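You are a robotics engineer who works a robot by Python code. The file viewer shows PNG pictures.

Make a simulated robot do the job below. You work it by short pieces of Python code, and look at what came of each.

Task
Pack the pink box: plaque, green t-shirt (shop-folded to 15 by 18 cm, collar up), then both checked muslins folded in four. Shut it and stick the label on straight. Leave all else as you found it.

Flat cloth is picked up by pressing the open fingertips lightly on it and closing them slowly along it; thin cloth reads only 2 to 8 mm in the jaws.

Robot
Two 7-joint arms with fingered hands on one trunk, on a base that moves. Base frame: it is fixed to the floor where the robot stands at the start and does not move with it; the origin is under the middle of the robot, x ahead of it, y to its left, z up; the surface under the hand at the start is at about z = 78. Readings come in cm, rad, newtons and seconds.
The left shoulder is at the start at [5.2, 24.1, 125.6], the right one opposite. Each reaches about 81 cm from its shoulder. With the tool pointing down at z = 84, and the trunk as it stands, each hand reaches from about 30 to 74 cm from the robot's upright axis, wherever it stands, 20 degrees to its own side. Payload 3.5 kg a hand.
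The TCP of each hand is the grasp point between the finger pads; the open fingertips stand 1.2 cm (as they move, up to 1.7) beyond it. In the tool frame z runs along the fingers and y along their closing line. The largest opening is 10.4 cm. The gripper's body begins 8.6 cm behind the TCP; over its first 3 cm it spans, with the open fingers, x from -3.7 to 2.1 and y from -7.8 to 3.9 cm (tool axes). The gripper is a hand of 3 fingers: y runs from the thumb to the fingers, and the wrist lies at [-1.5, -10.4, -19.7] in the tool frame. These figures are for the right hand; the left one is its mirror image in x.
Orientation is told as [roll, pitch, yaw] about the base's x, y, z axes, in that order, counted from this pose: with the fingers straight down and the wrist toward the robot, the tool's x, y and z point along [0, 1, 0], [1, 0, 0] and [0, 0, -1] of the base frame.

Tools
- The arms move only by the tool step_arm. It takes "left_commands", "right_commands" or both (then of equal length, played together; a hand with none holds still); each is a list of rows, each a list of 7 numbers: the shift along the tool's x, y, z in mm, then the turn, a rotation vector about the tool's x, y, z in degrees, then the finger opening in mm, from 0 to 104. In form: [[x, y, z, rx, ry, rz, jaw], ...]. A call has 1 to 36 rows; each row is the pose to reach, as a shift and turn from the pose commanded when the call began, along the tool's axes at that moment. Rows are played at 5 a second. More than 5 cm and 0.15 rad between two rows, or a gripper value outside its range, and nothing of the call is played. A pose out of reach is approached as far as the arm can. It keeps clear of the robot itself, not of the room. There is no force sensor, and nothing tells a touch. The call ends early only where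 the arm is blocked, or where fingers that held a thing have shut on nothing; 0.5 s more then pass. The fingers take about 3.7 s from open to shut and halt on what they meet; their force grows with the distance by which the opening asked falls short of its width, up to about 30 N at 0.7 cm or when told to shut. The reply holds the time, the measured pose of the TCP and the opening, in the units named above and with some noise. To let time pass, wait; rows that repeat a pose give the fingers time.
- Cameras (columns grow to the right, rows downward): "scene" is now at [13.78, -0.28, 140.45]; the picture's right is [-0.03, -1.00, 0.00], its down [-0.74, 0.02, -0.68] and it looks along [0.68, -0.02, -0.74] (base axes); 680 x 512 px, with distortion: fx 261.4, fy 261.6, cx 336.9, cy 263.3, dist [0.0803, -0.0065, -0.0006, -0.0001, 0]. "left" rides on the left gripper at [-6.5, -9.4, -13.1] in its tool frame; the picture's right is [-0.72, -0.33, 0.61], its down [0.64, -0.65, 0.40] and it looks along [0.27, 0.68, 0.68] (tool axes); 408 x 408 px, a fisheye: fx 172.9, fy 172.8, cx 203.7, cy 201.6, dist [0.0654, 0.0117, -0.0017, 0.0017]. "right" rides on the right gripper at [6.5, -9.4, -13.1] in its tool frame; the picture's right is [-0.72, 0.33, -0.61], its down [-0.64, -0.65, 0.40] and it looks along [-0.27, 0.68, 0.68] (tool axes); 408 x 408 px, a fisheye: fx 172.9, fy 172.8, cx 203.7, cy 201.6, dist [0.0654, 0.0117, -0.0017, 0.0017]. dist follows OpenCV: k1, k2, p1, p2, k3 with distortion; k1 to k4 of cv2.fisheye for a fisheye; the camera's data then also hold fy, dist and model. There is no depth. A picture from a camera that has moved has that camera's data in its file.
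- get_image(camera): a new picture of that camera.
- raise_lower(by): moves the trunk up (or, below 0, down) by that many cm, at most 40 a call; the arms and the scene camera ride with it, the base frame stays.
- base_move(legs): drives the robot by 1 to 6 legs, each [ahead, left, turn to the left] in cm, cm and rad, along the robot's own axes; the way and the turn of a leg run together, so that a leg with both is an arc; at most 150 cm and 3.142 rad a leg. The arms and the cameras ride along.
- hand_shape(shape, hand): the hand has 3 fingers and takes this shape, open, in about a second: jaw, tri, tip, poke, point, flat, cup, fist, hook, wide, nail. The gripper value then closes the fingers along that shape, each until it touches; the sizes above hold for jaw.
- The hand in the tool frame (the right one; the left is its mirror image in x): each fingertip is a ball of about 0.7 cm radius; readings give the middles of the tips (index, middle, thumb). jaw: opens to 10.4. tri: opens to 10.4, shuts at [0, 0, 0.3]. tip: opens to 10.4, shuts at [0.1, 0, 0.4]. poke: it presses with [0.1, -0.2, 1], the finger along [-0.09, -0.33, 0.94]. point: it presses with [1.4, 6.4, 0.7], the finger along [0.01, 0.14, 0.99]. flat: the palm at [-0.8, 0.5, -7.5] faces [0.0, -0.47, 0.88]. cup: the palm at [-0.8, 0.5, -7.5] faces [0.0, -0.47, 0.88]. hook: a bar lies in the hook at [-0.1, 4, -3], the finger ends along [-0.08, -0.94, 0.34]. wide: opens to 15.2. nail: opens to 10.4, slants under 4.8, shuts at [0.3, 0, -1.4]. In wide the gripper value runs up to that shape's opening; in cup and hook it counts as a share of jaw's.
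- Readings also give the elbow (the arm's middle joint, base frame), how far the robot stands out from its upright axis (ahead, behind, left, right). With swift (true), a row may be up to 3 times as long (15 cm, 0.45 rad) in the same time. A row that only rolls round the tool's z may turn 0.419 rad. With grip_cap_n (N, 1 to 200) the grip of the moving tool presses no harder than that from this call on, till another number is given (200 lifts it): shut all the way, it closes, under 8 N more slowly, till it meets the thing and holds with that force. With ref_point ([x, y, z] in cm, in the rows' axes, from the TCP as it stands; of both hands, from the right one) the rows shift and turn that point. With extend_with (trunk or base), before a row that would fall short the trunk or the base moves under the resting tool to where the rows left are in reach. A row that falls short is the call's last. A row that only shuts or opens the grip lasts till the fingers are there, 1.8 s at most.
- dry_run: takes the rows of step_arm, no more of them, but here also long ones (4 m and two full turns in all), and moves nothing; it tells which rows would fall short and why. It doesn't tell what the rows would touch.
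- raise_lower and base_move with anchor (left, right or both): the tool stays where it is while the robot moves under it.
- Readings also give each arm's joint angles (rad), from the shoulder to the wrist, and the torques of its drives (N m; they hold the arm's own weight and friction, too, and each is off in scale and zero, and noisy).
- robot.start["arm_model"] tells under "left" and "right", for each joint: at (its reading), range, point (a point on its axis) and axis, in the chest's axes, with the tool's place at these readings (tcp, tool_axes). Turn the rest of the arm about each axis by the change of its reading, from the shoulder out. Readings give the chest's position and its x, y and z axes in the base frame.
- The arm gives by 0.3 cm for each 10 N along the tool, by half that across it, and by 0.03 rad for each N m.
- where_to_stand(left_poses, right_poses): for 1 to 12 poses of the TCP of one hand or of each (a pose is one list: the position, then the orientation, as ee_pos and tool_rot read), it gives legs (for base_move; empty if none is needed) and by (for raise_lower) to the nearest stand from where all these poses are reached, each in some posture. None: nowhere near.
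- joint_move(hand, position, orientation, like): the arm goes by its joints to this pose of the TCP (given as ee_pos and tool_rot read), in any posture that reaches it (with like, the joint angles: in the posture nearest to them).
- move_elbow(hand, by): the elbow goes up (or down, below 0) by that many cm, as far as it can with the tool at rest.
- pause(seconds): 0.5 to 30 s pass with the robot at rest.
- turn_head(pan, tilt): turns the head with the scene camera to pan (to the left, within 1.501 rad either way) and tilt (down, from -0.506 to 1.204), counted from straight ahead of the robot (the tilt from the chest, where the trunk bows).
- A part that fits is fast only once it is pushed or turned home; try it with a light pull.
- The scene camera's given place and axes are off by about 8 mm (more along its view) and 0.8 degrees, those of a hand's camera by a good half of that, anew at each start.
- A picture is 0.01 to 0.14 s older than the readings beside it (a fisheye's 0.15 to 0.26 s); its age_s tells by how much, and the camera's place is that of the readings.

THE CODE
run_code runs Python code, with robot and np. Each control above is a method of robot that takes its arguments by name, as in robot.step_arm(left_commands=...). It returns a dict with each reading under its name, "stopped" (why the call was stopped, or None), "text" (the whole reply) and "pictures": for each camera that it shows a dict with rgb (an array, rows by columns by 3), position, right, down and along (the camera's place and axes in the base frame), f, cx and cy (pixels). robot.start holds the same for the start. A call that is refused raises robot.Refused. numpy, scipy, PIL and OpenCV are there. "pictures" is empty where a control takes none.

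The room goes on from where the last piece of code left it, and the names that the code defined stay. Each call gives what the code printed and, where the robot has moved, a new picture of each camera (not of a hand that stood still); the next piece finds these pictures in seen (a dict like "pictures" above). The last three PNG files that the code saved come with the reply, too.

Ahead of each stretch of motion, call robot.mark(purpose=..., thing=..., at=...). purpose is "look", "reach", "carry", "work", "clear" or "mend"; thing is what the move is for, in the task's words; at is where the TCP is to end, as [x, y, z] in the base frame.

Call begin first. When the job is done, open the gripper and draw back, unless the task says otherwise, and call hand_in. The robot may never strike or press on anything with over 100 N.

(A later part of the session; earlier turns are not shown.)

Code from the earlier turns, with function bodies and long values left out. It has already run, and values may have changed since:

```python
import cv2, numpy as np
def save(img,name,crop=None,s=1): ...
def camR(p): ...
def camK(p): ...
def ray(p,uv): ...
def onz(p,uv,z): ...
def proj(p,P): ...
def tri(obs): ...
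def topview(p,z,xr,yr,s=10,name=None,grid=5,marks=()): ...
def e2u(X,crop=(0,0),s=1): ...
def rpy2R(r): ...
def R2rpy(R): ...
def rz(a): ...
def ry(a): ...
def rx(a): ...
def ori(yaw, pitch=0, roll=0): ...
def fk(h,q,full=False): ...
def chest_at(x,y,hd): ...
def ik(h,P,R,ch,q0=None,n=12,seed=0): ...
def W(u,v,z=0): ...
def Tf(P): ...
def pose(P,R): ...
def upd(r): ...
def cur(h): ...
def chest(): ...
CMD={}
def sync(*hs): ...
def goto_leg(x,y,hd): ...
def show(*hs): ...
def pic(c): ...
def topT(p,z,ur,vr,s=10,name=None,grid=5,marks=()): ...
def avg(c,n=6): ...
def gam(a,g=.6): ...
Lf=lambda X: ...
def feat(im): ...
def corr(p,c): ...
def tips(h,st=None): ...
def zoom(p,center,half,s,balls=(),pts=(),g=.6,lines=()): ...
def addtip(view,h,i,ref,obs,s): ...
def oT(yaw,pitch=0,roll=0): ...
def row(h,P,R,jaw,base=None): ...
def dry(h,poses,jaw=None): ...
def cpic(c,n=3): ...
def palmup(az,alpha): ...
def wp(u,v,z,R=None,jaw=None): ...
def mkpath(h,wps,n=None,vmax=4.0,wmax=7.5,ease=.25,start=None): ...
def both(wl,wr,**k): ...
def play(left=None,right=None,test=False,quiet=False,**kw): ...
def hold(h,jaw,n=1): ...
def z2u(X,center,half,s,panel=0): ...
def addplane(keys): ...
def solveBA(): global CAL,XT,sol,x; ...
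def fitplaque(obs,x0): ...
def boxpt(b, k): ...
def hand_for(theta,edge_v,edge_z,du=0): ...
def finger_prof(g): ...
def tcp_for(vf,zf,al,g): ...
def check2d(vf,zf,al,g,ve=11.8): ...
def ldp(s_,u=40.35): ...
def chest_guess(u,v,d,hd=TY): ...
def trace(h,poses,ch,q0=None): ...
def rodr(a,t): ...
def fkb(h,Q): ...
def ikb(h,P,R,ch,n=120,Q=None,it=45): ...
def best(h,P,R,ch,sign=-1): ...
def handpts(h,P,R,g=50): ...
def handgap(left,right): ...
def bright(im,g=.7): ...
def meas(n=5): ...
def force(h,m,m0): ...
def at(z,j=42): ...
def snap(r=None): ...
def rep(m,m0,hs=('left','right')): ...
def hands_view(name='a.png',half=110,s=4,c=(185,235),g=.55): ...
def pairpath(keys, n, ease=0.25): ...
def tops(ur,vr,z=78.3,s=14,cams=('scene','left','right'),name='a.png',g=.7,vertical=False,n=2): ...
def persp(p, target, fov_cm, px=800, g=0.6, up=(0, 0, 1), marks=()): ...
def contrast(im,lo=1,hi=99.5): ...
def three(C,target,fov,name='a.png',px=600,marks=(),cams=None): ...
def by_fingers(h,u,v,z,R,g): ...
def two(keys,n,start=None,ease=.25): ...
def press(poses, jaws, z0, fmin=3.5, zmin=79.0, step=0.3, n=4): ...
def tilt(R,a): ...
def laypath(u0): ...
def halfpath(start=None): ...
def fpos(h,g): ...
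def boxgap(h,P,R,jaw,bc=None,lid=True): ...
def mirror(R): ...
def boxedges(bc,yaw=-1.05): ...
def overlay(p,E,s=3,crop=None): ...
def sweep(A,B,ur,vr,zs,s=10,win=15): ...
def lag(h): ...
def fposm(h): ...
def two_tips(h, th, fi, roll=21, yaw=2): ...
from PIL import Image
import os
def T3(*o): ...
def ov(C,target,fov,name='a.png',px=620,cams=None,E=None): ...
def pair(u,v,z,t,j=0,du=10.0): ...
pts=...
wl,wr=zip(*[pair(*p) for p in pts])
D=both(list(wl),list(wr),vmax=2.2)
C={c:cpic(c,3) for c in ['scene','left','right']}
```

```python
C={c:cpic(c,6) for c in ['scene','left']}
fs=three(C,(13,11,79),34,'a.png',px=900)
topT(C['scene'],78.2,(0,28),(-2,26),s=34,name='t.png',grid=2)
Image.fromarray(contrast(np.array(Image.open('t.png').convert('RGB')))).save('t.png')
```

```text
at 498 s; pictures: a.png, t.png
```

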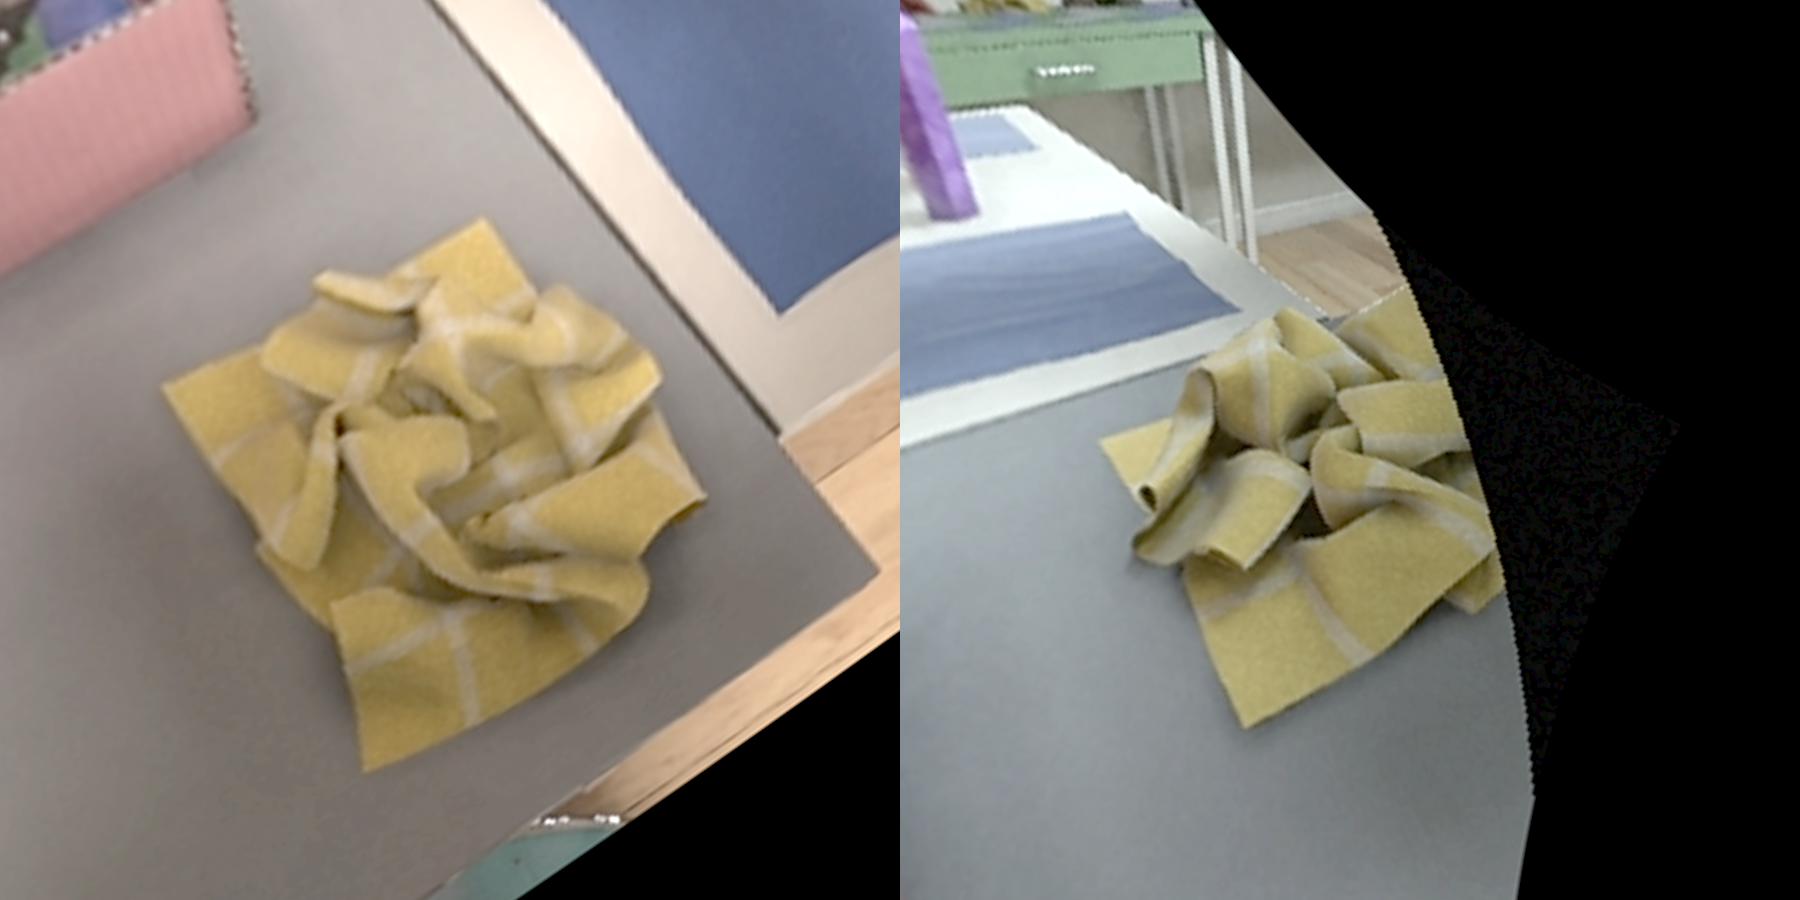

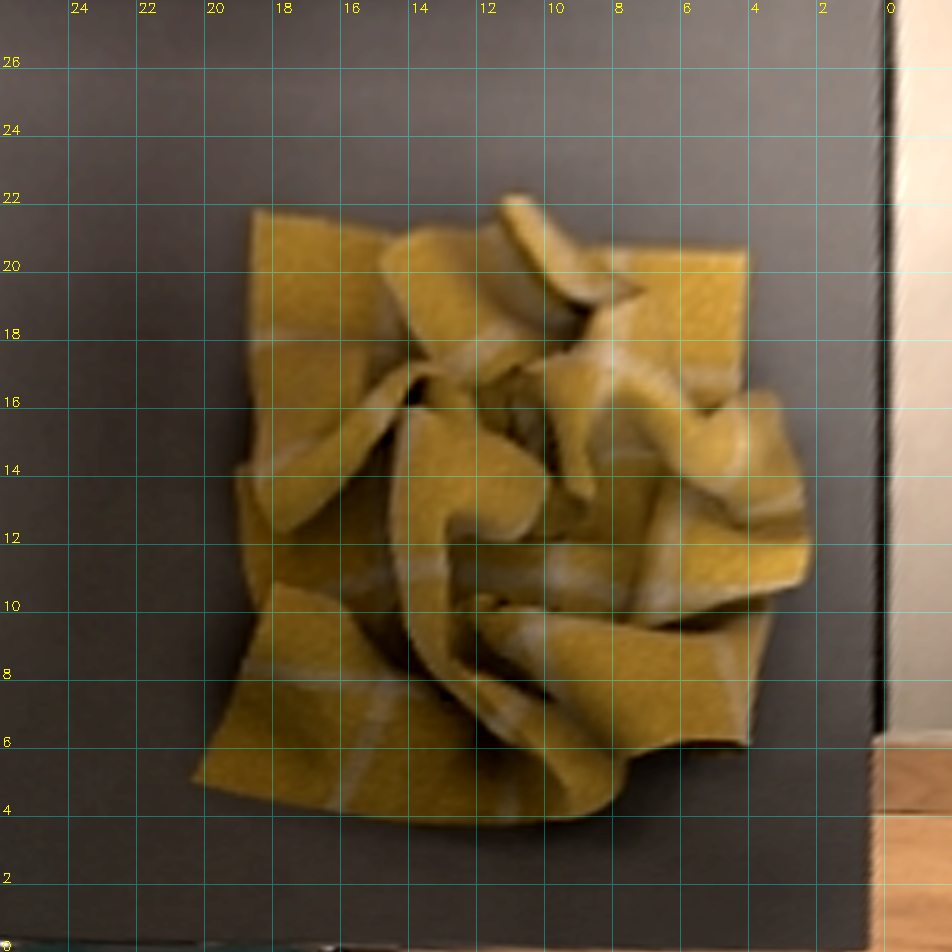

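```python
RL=oT(-21,0.5,0); RR=oT(28,1.2,0)
PL=(18.7,17.05); PR=(17.95,5.65)
print(handgap([(W(*PL,79.1),RL,24)],[(W(*PR,79.1),RR,23)]))
def tipsT(h,P,R,g):
    s=1 if h=='right' else -1; y=g/20+.7
    return [Tf(P+R@np.array(a)).round(2) for a in ([.6*s,y,.4],[-1.1*s,y,.4],[0,-y,.3])]
print(tipsT('left',W(*PL,79.1),RL,24),tipsT('right',W(*PR,79.1),RR,23))
a1,b1=pair(34.7,17.3,83.9,18,12)
a2,b2=pair(34.7,16.6,85.6,18,12)
a3,b3=pair(34.5,17.0,91.5,16,16)
wl=[a2,a3,wp(29,20,93.5,tilt(oT(-75,0,0),8),22),wp(22,20,90.5,oT(-45,0,0),24),wp(18.9,17.5,85.5,oT(-24,.5,0),24),wp(*PL,83,RL,24)]
wr=[b2,b3,wp(39,9,94,tilt(oT(75,0,0),10),22),wp(25,4.5,91.5,oT(48,0,0),23),wp(18.5,5.3,85.5,oT(31,1.2,0),23),wp(*PR,83,RR,23)]
sv={h:CMD[h] for h in CMD}
D=both(wl,wr,vmax=3.6)
D={'left':[(a1[0],a1[1],12)]+D['left'],'right':[(b1[0],b1[1],12)]+D['right']} if 0 else D
print(len(D['left']),handgap(**D))
for h in D: print(h,np.array([boxgap(h,*r) for r in D[h]]).min(0), [round(r[2]) for r in D[h]])
play(**D,test=True)
```

```text
[3.]
[array([20.26, 15.81, 78.72]), array([20.87, 17.39, 78.72]), array([16.93, 17.73, 78.78])] [array([19.31,  7.05, 78.74]), array([20.11,  5.55, 78.74]), array([16.32,  4.78, 78.76])]
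17 [2.9 2.9 2.9 2.9 3.7 5.7 7.  6.9 6.6 6.6 6.6 6.4 5.5 4.8 4.2 3.3 3. ]
left [ 1.31  8.09  1.12 14.42] [2, 10, 13, 15, 17, 20, 22, 23, 23, 23, 24, 24, 24, 24, 24, 24, 24]
right [ 3.22 10.    1.89  4.36] [2, 10, 13, 15, 18, 20, 21, 22, 22, 23, 23, 23, 23, 23, 23, 23, 23]
17 rows: every row is in reach
at 498 s; pictures: scene
```

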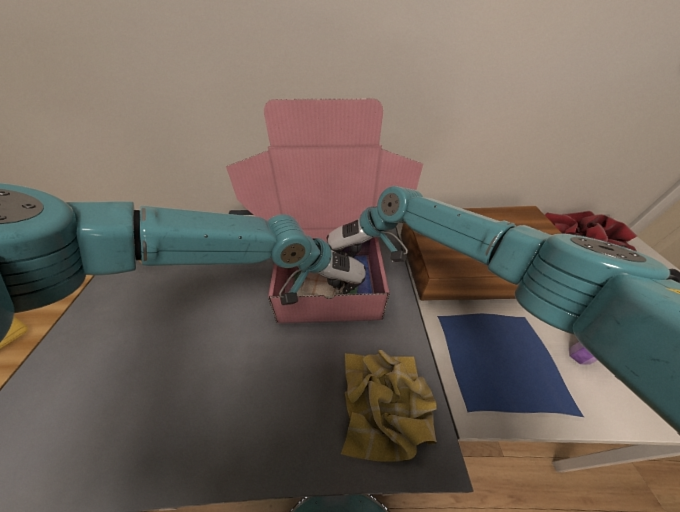

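```python
robot.mark(purpose='clear',thing='white checked muslin',at=list(W(39.5,17,92)))
play(left=[(a1[0] if 0 else W(34.7,17.4,83.8),tilt(oT(-90,0,0),18),13)],right=[(W(44.7,17.3,83.8),tilt(oT(87,0,0),18),13)],quiet=True)
a1,b1=pair(34.7,16.5,84.3,18,13); a2,b2=pair(34.7,16.2,86.2,18,13); a3,b3=pair(34.5,17.0,91.5,16,16)
D=both([a1,a2,a3],[b1,b2,b3],n=6)
for h in D: print(h,np.array([boxgap(h,*r) for r in D[h]]).min(0))
play(**D)
C={c:cpic(c,3) for c in ['scene','left','right']}
fs=three(C,(40,21,82.5),40,'a.png',px=620)
```

```text
left [ 1.31  8.24  0.74 14.42]
right [ 4.97 10.43  1.61  4.35]
t 501.5 stopped None base [19.9, 5.85, -0.105] chest [24.52, 5.53, 119.22]
left T [34.56 17.14 91.49] err [ 0.06  0.14 -0.01] rpyT [ 16.2  -0.1 -90.1] gap 1.64 q [1.731, 0.309, -1.871, 1.489, 1.663, -0.581, -0.52] elb [ 18.  51. 119.]
right T [44.5  16.87 91.53] err [ 0.   -0.03  0.03] rpyT [-16.   -0.9  87.2] gap 1.53 q [1.454, 0.274, -1.353, 0.983, 1.681, -0.946, -1.068] elb [ 17.  -9. 112.]
at 502 s; pictures: scene, right, left, a.png
```

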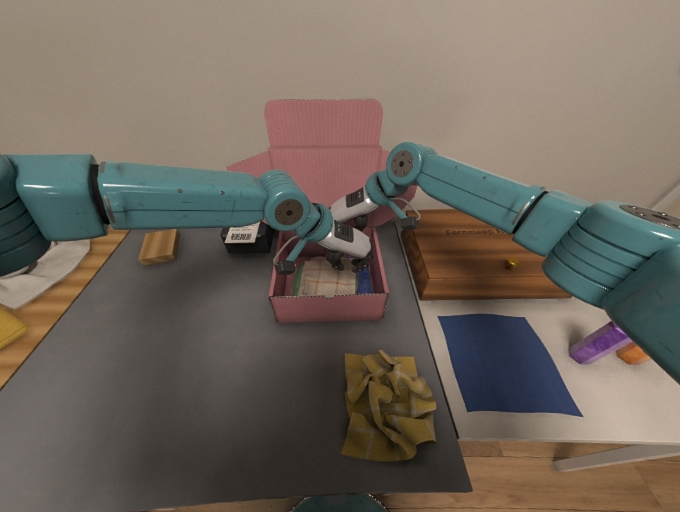

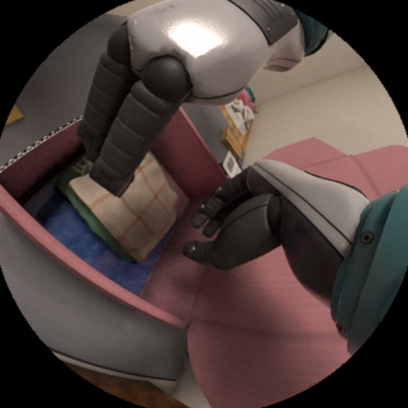

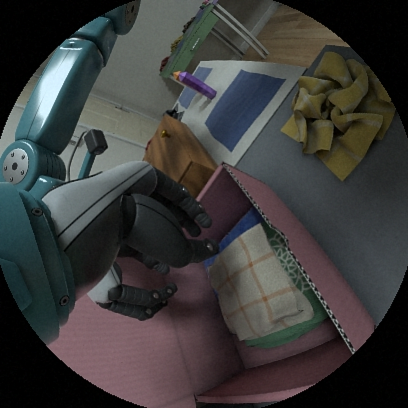

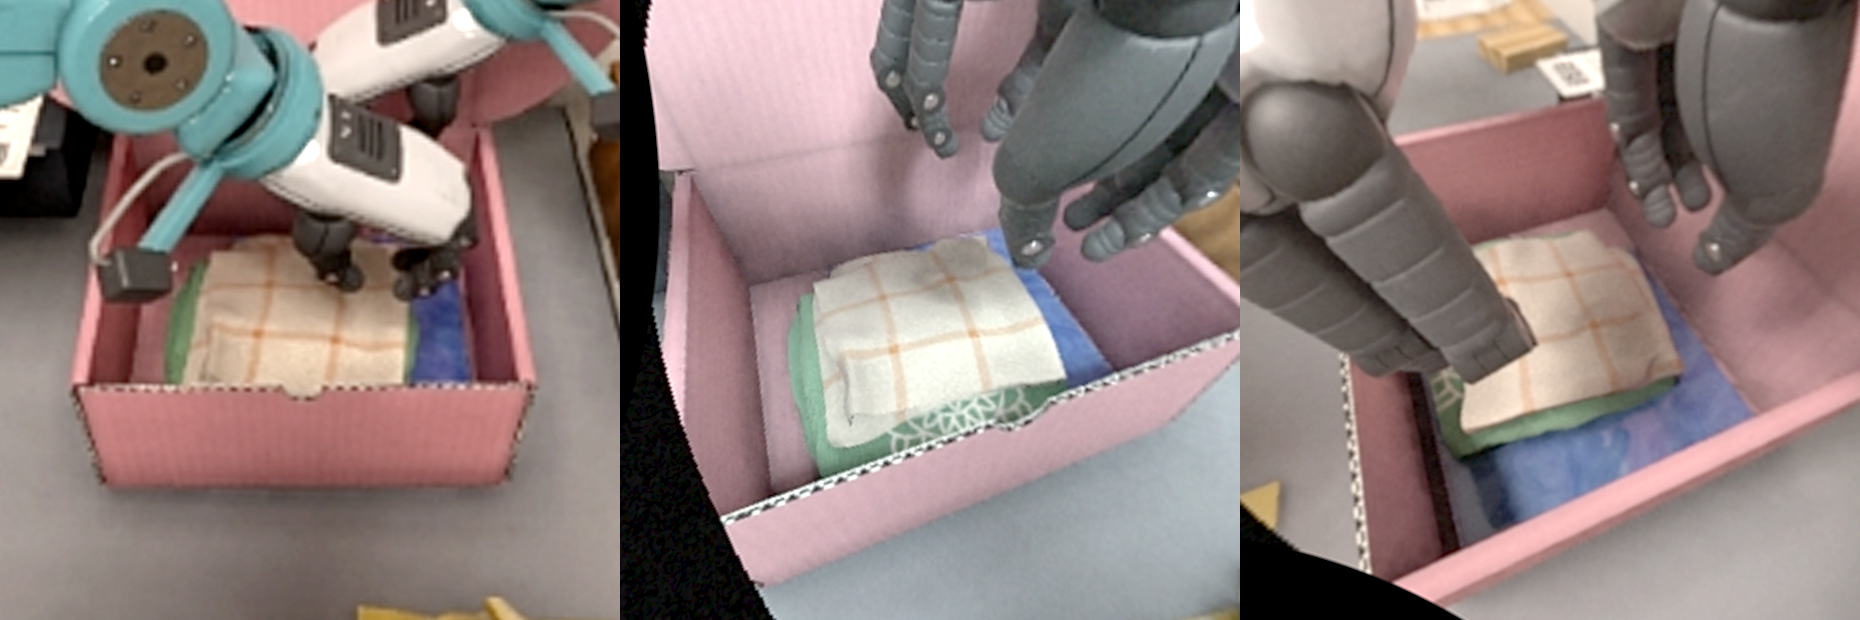

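```python
robot.mark(purpose='reach',thing='yellow checked muslin',at=list(W(18.3,11.4,79.1)))
wl=[wp(29,20,93.5,tilt(oT(-75,0,0),8),22),wp(22,20,90.5,oT(-45,0,0),24),wp(19.1,17.5,85.5,oT(-24,.5,0),24),wp(PL[0]+.2,PL[1],82,RL,24)]
wr=[wp(39,9,94,tilt(oT(75,0,0),10),22),wp(25,4.5,91.5,oT(48,0,0),23),wp(18.7,5.3,85.5,oT(31,1.2,0),23),wp(PR[0]+.2,PR[1],82,RR,23)]
D=both(wl,wr,vmax=3.6); print(len(D['left']),handgap(**D).min())
for h in D: print(h,np.array([boxgap(h,*r) for r in D[h]]).min(0))
play(**D)
C={c:cpic(c,3) for c in ['scene','left','right']}
mk=tipsT('left',W(*PL,79.1),RL,24)+tipsT('right',W(*PR,79.1),RR,23)
mk=[(m[0],m[1],78.1) for m in mk]
fs=three(C,(18,11.4,79),48,'a.png',px=900,marks=mk,cams=['left','right'])
```

```text
15 3.0
left [ 3.08 11.33  5.02 14.93]
right [ 3.13 12.33  3.12  4.7 ]
t 504.9 stopped None base [19.9, 5.85, -0.105] chest [24.56, 5.52, 119.09]
left T [18.97 17.12 82.  ] err [0.07 0.07 0.  ] rpyT [  0.   -0.5 -20.8] gap 2.5 q [1.419, 0.211, -1.927, 2.026, 0.452, -1.386, 1.707] elb [ 17.  48. 109.]
right T [18.14  5.61 82.04] err [-0.01 -0.04  0.04] rpyT [ 0.1 -1.1 28.1] gap 2.12 q [1.011, 1.005, -1.541, 2.349, 0.328, -1.059, 1.075] elb [  2. -27. 107.]
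at 505 s; pictures: scene, right, left, a.png
```

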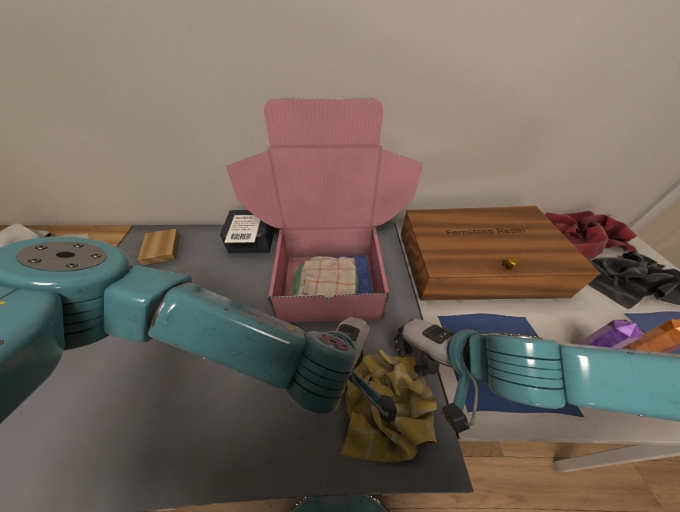

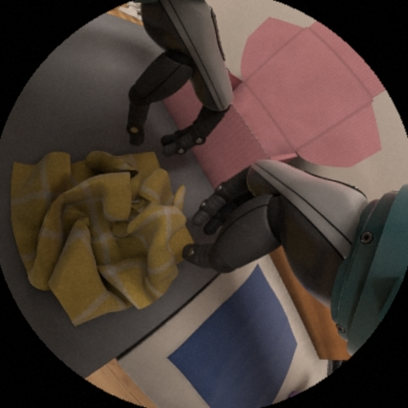

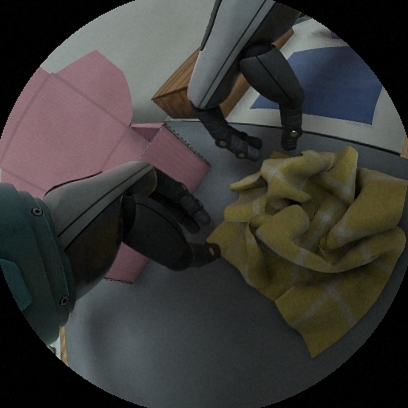

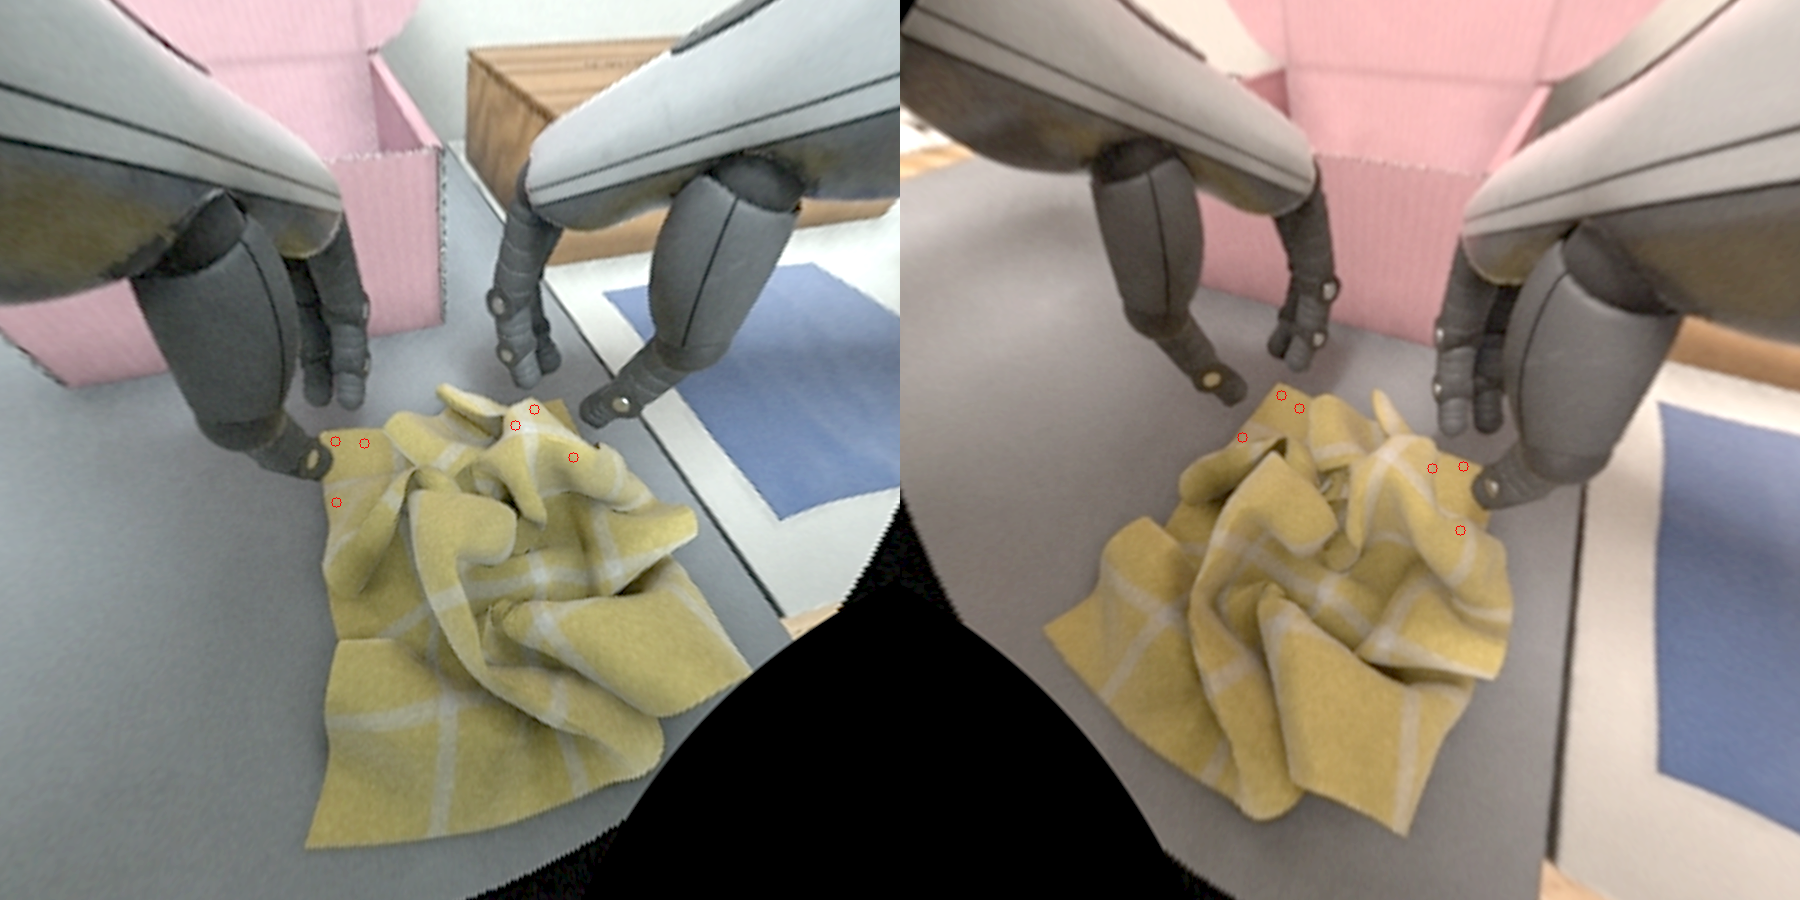

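```python
PL=(18.65,16.95); PR=(18.0,5.7)
D=both([wp(PL[0]+.2,PL[1],80.3,RL,24),wp(*PL,79.7,RL,24),wp(*PL,79.02,RL,24)],[wp(PR[0]+.7,PR[1]+.2,80.3,RR,23),wp(*PR,79.7,RR,23),wp(*PR,79.02,RR,23)],n=5)
play(**D)
for h in ['left','right']: print(h,lag(h),[Tf(t).round(2) for t in tips(h)])
C={c:cpic(c,3) for c in ['left','right']}
o=[three(C,(18.7,17,79),20,'a.png',px=460),three(C,(18,5.7,79),20,'b.png',px=460)]
Image.fromarray(np.hstack([np.array(Image.open(f)) for f in ['a.png','b.png']])).save('a.png'); os.remove('b.png')
```

```text
t 506.4 stopped None base [19.9, 5.85, -0.105] chest [24.5, 5.56, 119.11]
left T [18.72 17.04 79.19] err [0.07 0.09 0.17] rpyT [  0.   -0.6 -20.9] gap 2.54 q [1.354, 0.201, -1.962, 1.967, 0.38, -1.351, 1.712] elb [ 16.  48. 107.]
right T [18.    5.7  79.29] err [ 0.   -0.    0.27] rpyT [ 0.  -1.1 28.2] gap 2.25 q [0.948, 0.979, -1.555, 2.279, 0.251, -1.009, 1.086] elb [  1. -27. 106.]
left 0.17000000000005855 [array([20.28, 15.83, 78.85]), array([20.87, 17.44, 78.84]), array([16.94, 17.77, 78.89])]
right 0.27000000000005286 [array([19.26,  7.08, 78.91]), array([20.09,  5.6 , 78.92]), array([16.4 ,  4.72, 78.94])]
at 506 s; pictures: scene, right, left, a.png
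```

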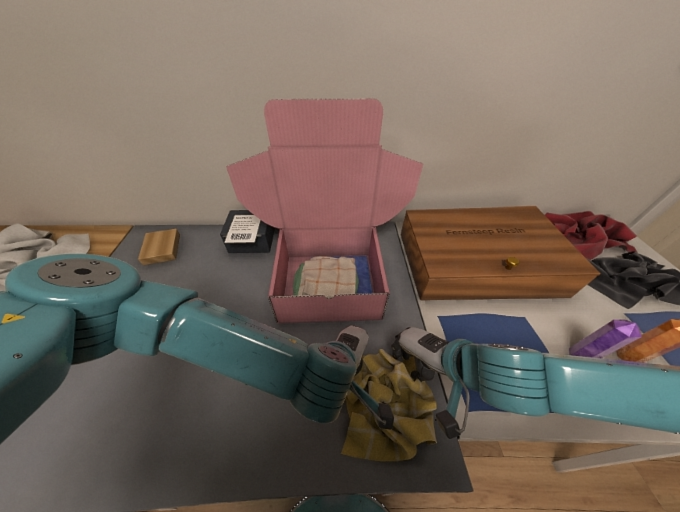

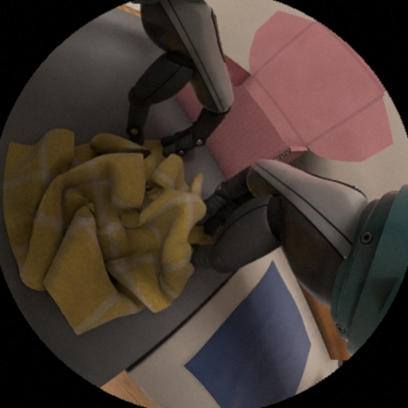

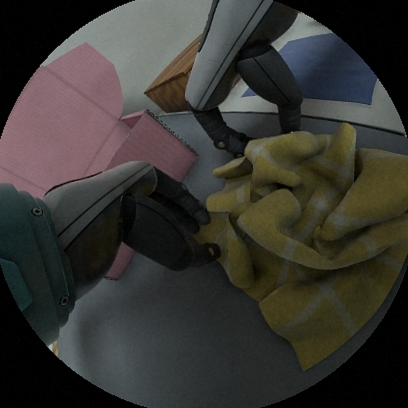

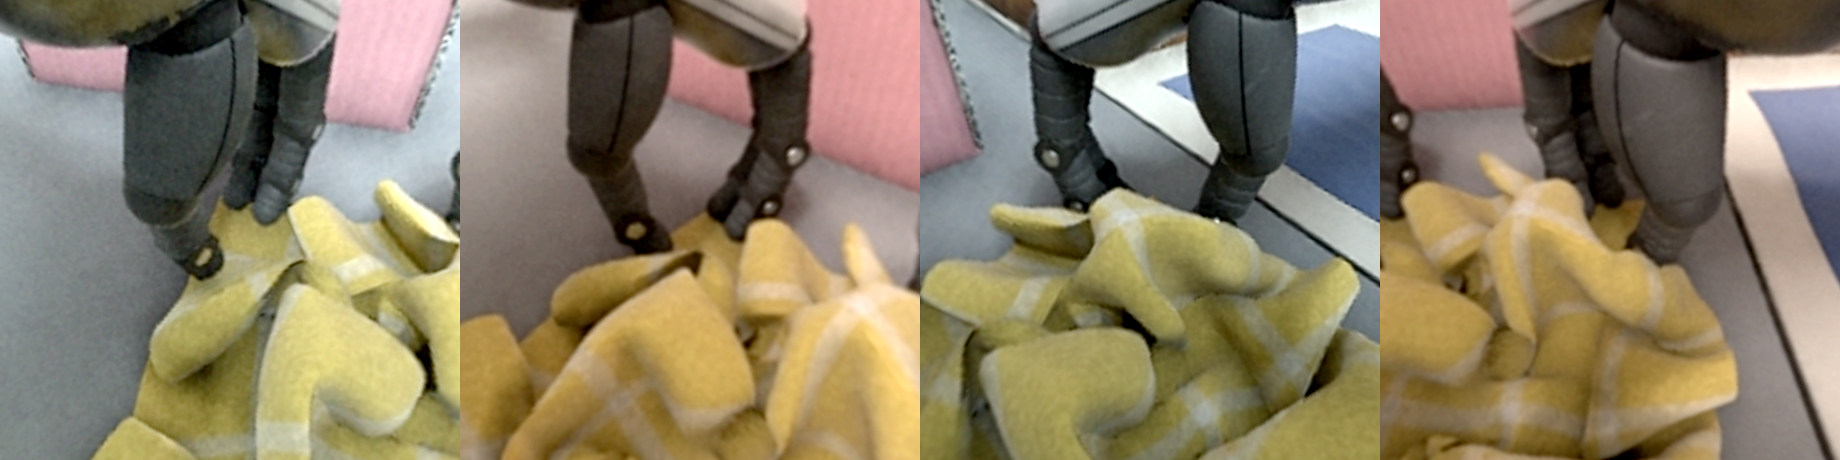

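```python
play(left=hold('left',0),right=hold('right',0),quiet=True)
robot.mark(purpose='work',thing='yellow checked muslin',at=list(W(27,15.5,93.5)))
D=both([wp(19,19.5,84,oT(-17,0,0),0)],[wp(18.6,5.2,84,oT(22,0,0),0)],n=5); play(**D)
C={c:cpic(c,3) for c in ['scene','left','right']}
fs=three(C,(17,12,82),48,'a.png',px=900,cams=['left','right'])
```

```text
t 510.2 stopped None base [19.9, 5.85, -0.105] chest [24.55, 5.53, 119.14]
left T [19.1  19.61 83.95] err [ 0.1   0.11 -0.05] rpyT [  0.1   0.  -17.1] gap 0.0 q [1.443, 0.281, -1.894, 2.115, 0.489, -1.454, 1.73] elb [ 17.  50. 110.]
right T [18.59  5.13 84.04] err [-0.01 -0.07  0.04] rpyT [-0.3 -0.1 22. ] gap 0.0 q [1.042, 0.99, -1.504, 2.393, 0.372, -1.199, 1.152] elb [  3. -27. 107.]
at 514 s; pictures: scene, right, left, a.png
```

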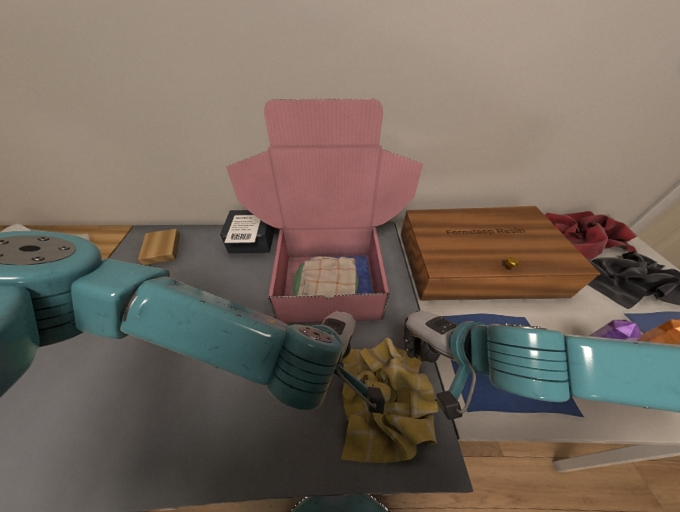

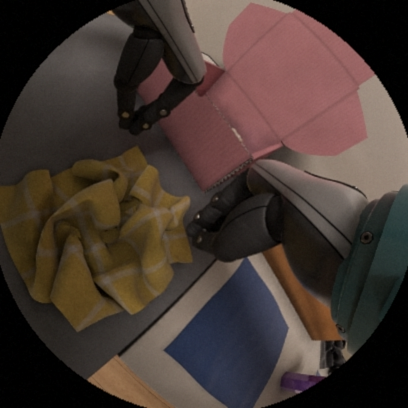

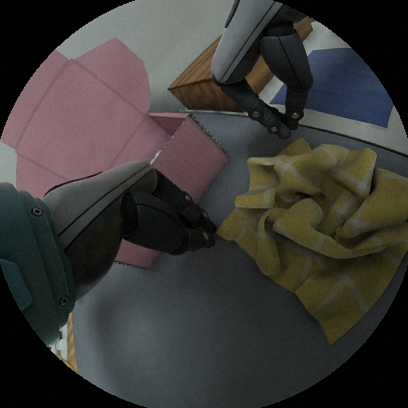

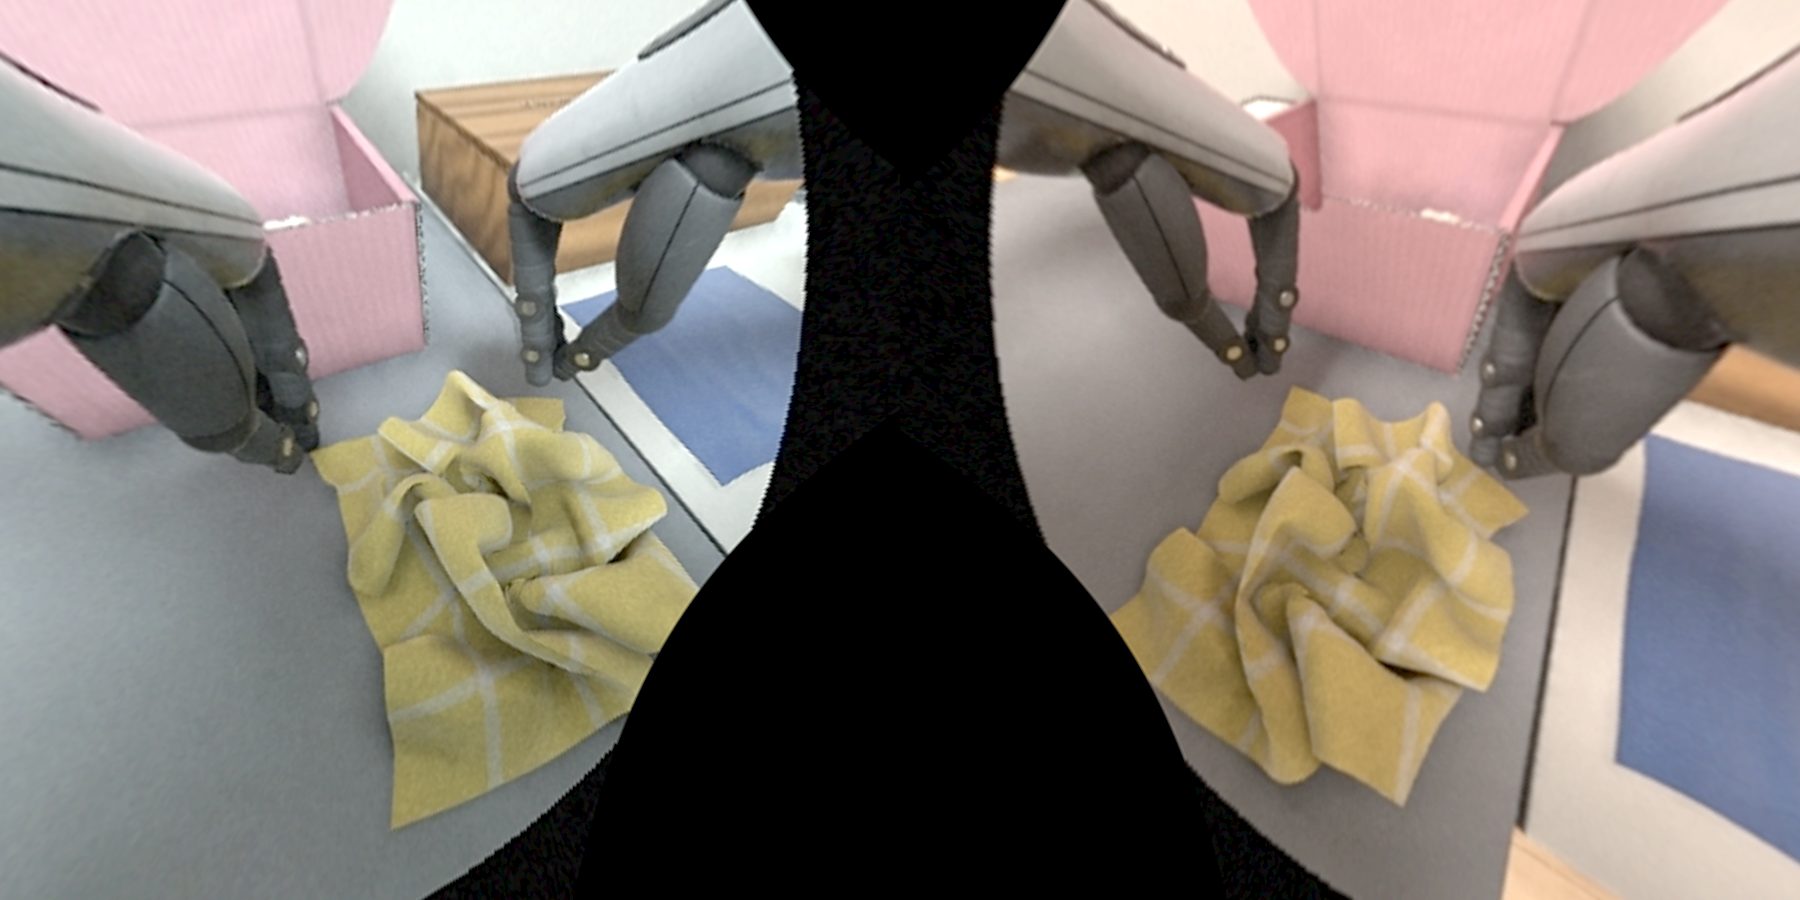

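```python
C={c:cpic(c,5) for c in ['scene','left','right']}
ims=[]
for c in ['scene','left','right']:
    topT(C[c],78.15,(10,26),(0,22),s=28,name='t.png',grid=2); ims.append(contrast(np.array(Image.open('t.png').convert('RGB'))))
Image.fromarray(np.hstack(ims)).save('t.png')
fl=three(C,(18.5,17,79),16,'a.png',px=460,cams=['left','right']); fr=three(C,(18,5.7,79),16,'b.png',px=460,cams=['left','right'])
Image.fromarray(np.hstack([np.array(Image.open(f)) for f in ['a.png','b.png']])).save('a.png'); os.remove('b.png')
```

```text
at 522 s; pictures: t.png, a.png
```

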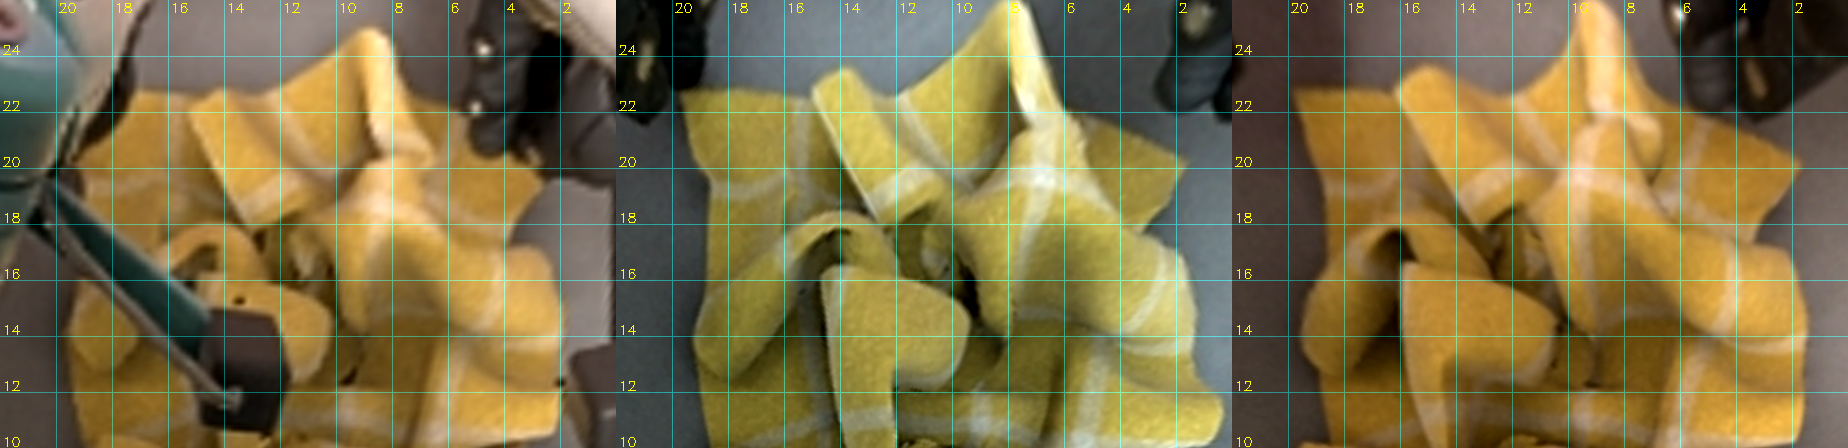

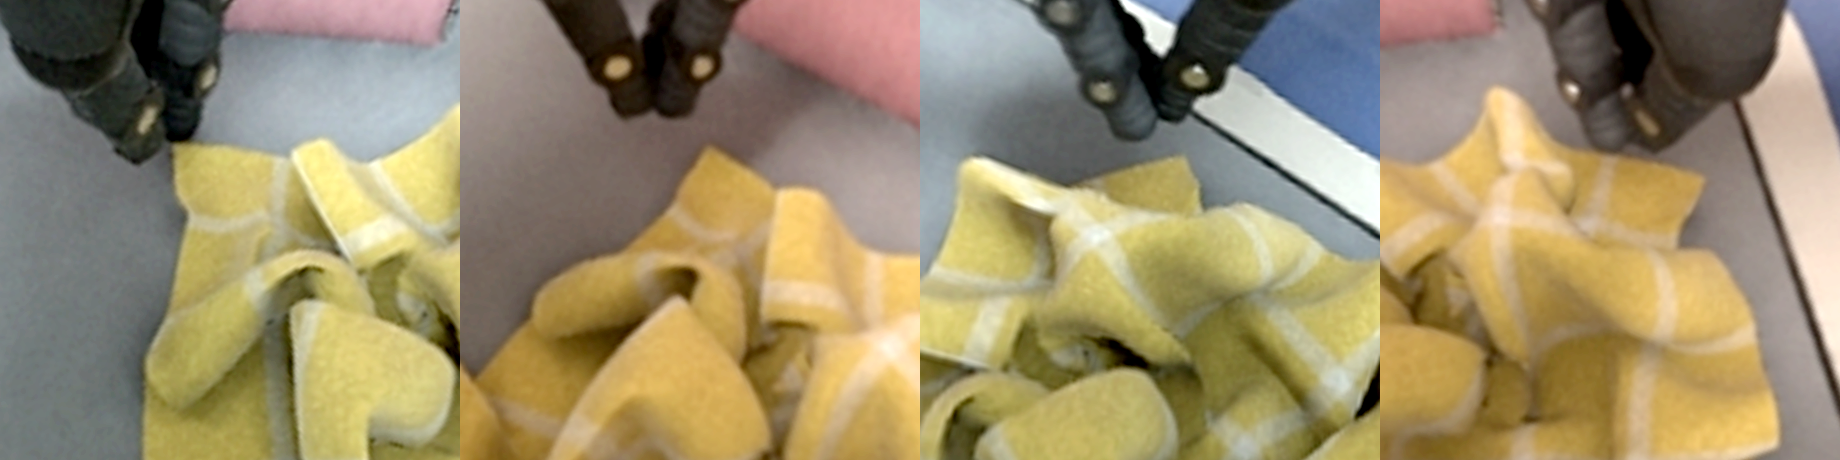

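```python
robot.mark(purpose='mend',thing='yellow checked muslin',at=list(W(19.4,17.55,79.1)))
RL=oT(-2,0.5,0)
D=both([wp(19.9,17.9,82.3,oT(-5,.5,0),36),wp(19.7,17.5,80.3,RL,36),wp(19.4,17.5,79.6,RL,36),wp(19.35,17.5,78.98,RL,36)],[wp(19.5,4.5,85,oT(45,0,0),20),wp(20,4.5,85.5,oT(58,0,0),30),wp(20,4.6,85.5,oT(66,0,0),34),wp(20,4.7,85.5,oT(72,1,0),36)],n=9)
print(handgap(**D)); play(**D)
print(lag('left'),[Tf(t).round(2) for t in tips('left')])
C={c:cpic(c,3) for c in ['left','right']}
fl=three(C,(19.3,17.5,79),20,'b.png',px=620)
```

```text
[4.  4.6 5.5 6.3 6.3 5.6 5.2 5.2 5.2]
t 525.0 stopped None base [19.9, 5.85, -0.105] chest [24.54, 5.54, 119.09]
left T [19.44 17.57 79.23] err [0.09 0.07 0.25] rpyT [ 0.1 -0.5 -1.9] gap 3.52 q [1.299, 0.124, -1.902, 1.899, 0.429, -1.59, 1.93] elb [ 15.  46. 106.]
right T [20.06  4.67 85.55] err [ 0.06 -0.03  0.05] rpyT [ 0.3 -1.  71.9] gap 3.52 q [1.381, 1.072, -1.681, 2.112, 1.395, -0.667, -0.267] elb [  3. -29. 113.]
0.25000000000004263 [array([21.92, 16.89, 78.88]), array([22.01, 18.62, 78.86]), array([16.79, 17.65, 78.9 ])]
at 525 s; pictures: scene, right, left, b.png
```

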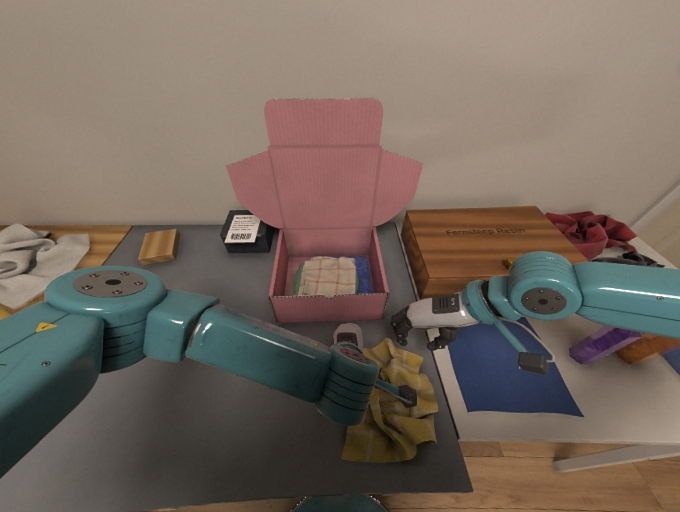

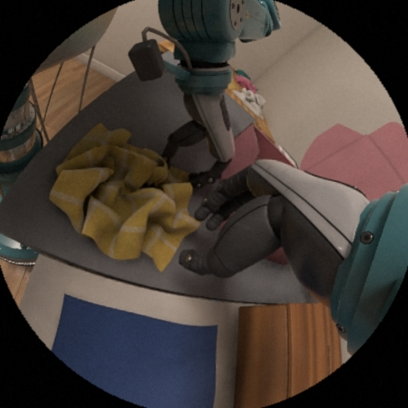

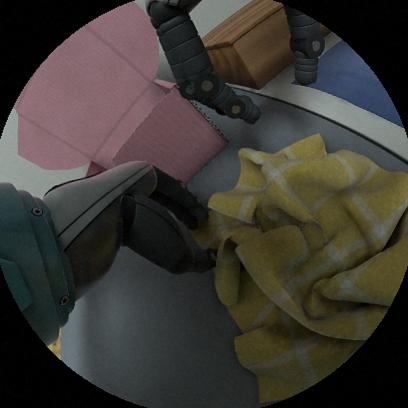

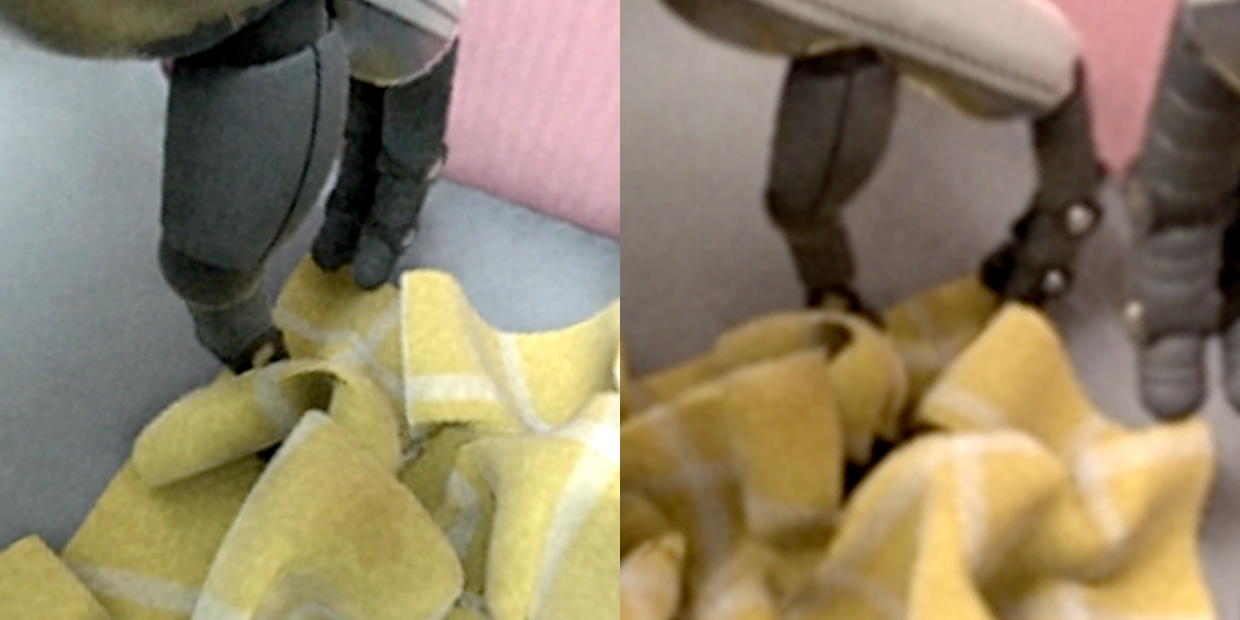

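```python
play(left=hold('left',0)); print(lag('left'),[Tf(t).round(2) for t in tips('left')])
C={c:cpic(c,3) for c in ['left','right']}
fl=three(C,(19.3,17.5,79),20,'b.png',px=620)
```

```text
t 527.4 stopped None base [19.9, 5.85, -0.105] chest [24.52, 5.54, 119.09]
left T [19.36 17.53 79.26] err [0.01 0.03 0.28] rpyT [ 0.  -0.5 -1.9] gap 0.0 q [1.299, 0.124, -1.902, 1.901, 0.431, -1.59, 1.93] elb [ 15.  46. 106.]
0.28000000000004377 [array([19.39, 16.65, 78.92]), array([19.57, 18.57, 78.87]), array([18.43, 17.68, 78.8 ])]
at 528 s; pictures: scene, left, b.png
```

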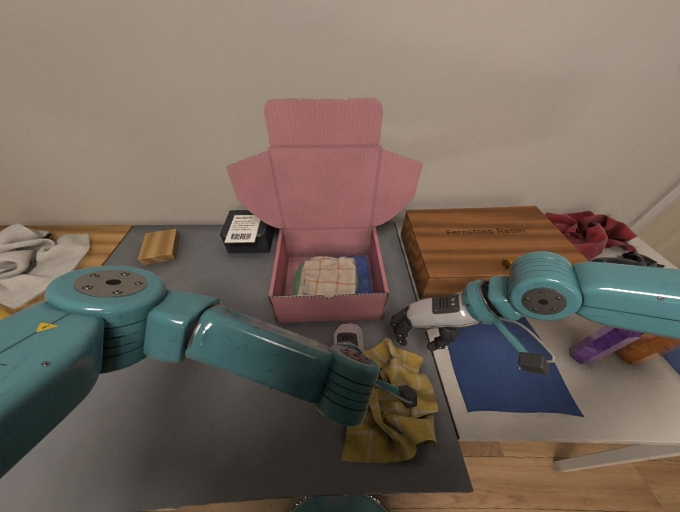

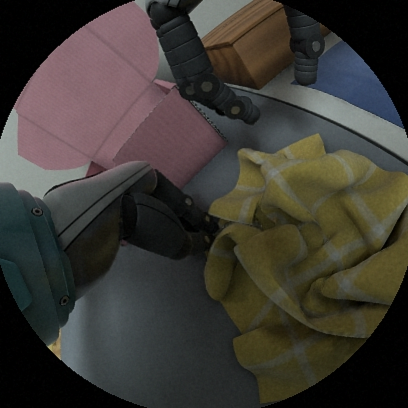

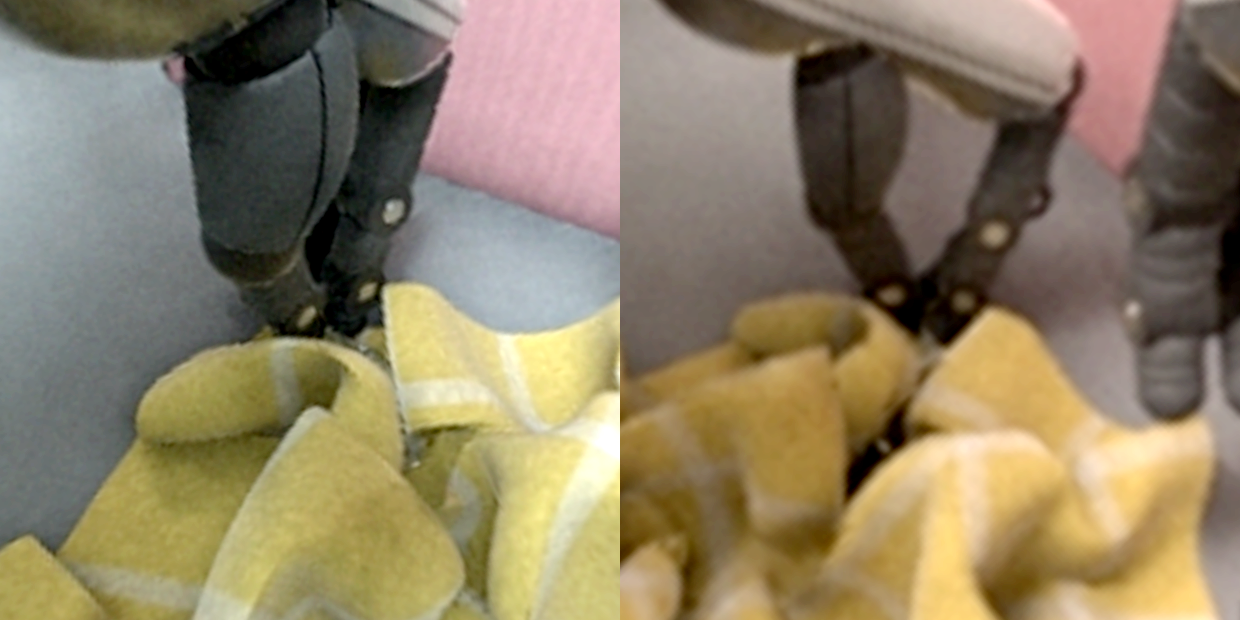

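```python
play(left=mkpath('left',[wp(19.5,17.6,81.5,RL,0),wp(20.2,20,84.5,RL,0)],n=6))
C={c:cpic(c,3) for c in ['left','right']}
fl=three(C,(19.3,17.5,82),26,'b.png',px=620)
```

```text
t 529.3 stopped None base [19.9, 5.85, -0.105] chest [24.53, 5.54, 119.19]
left T [20.23 20.12 84.46] err [ 0.03  0.12 -0.04] rpyT [ 0.1 -0.5 -1.9] gap 0.0 q [1.403, 0.223, -1.834, 2.059, 0.527, -1.646, 1.899] elb [ 16.  49. 109.]
at 529 s; pictures: scene, left, b.png
```

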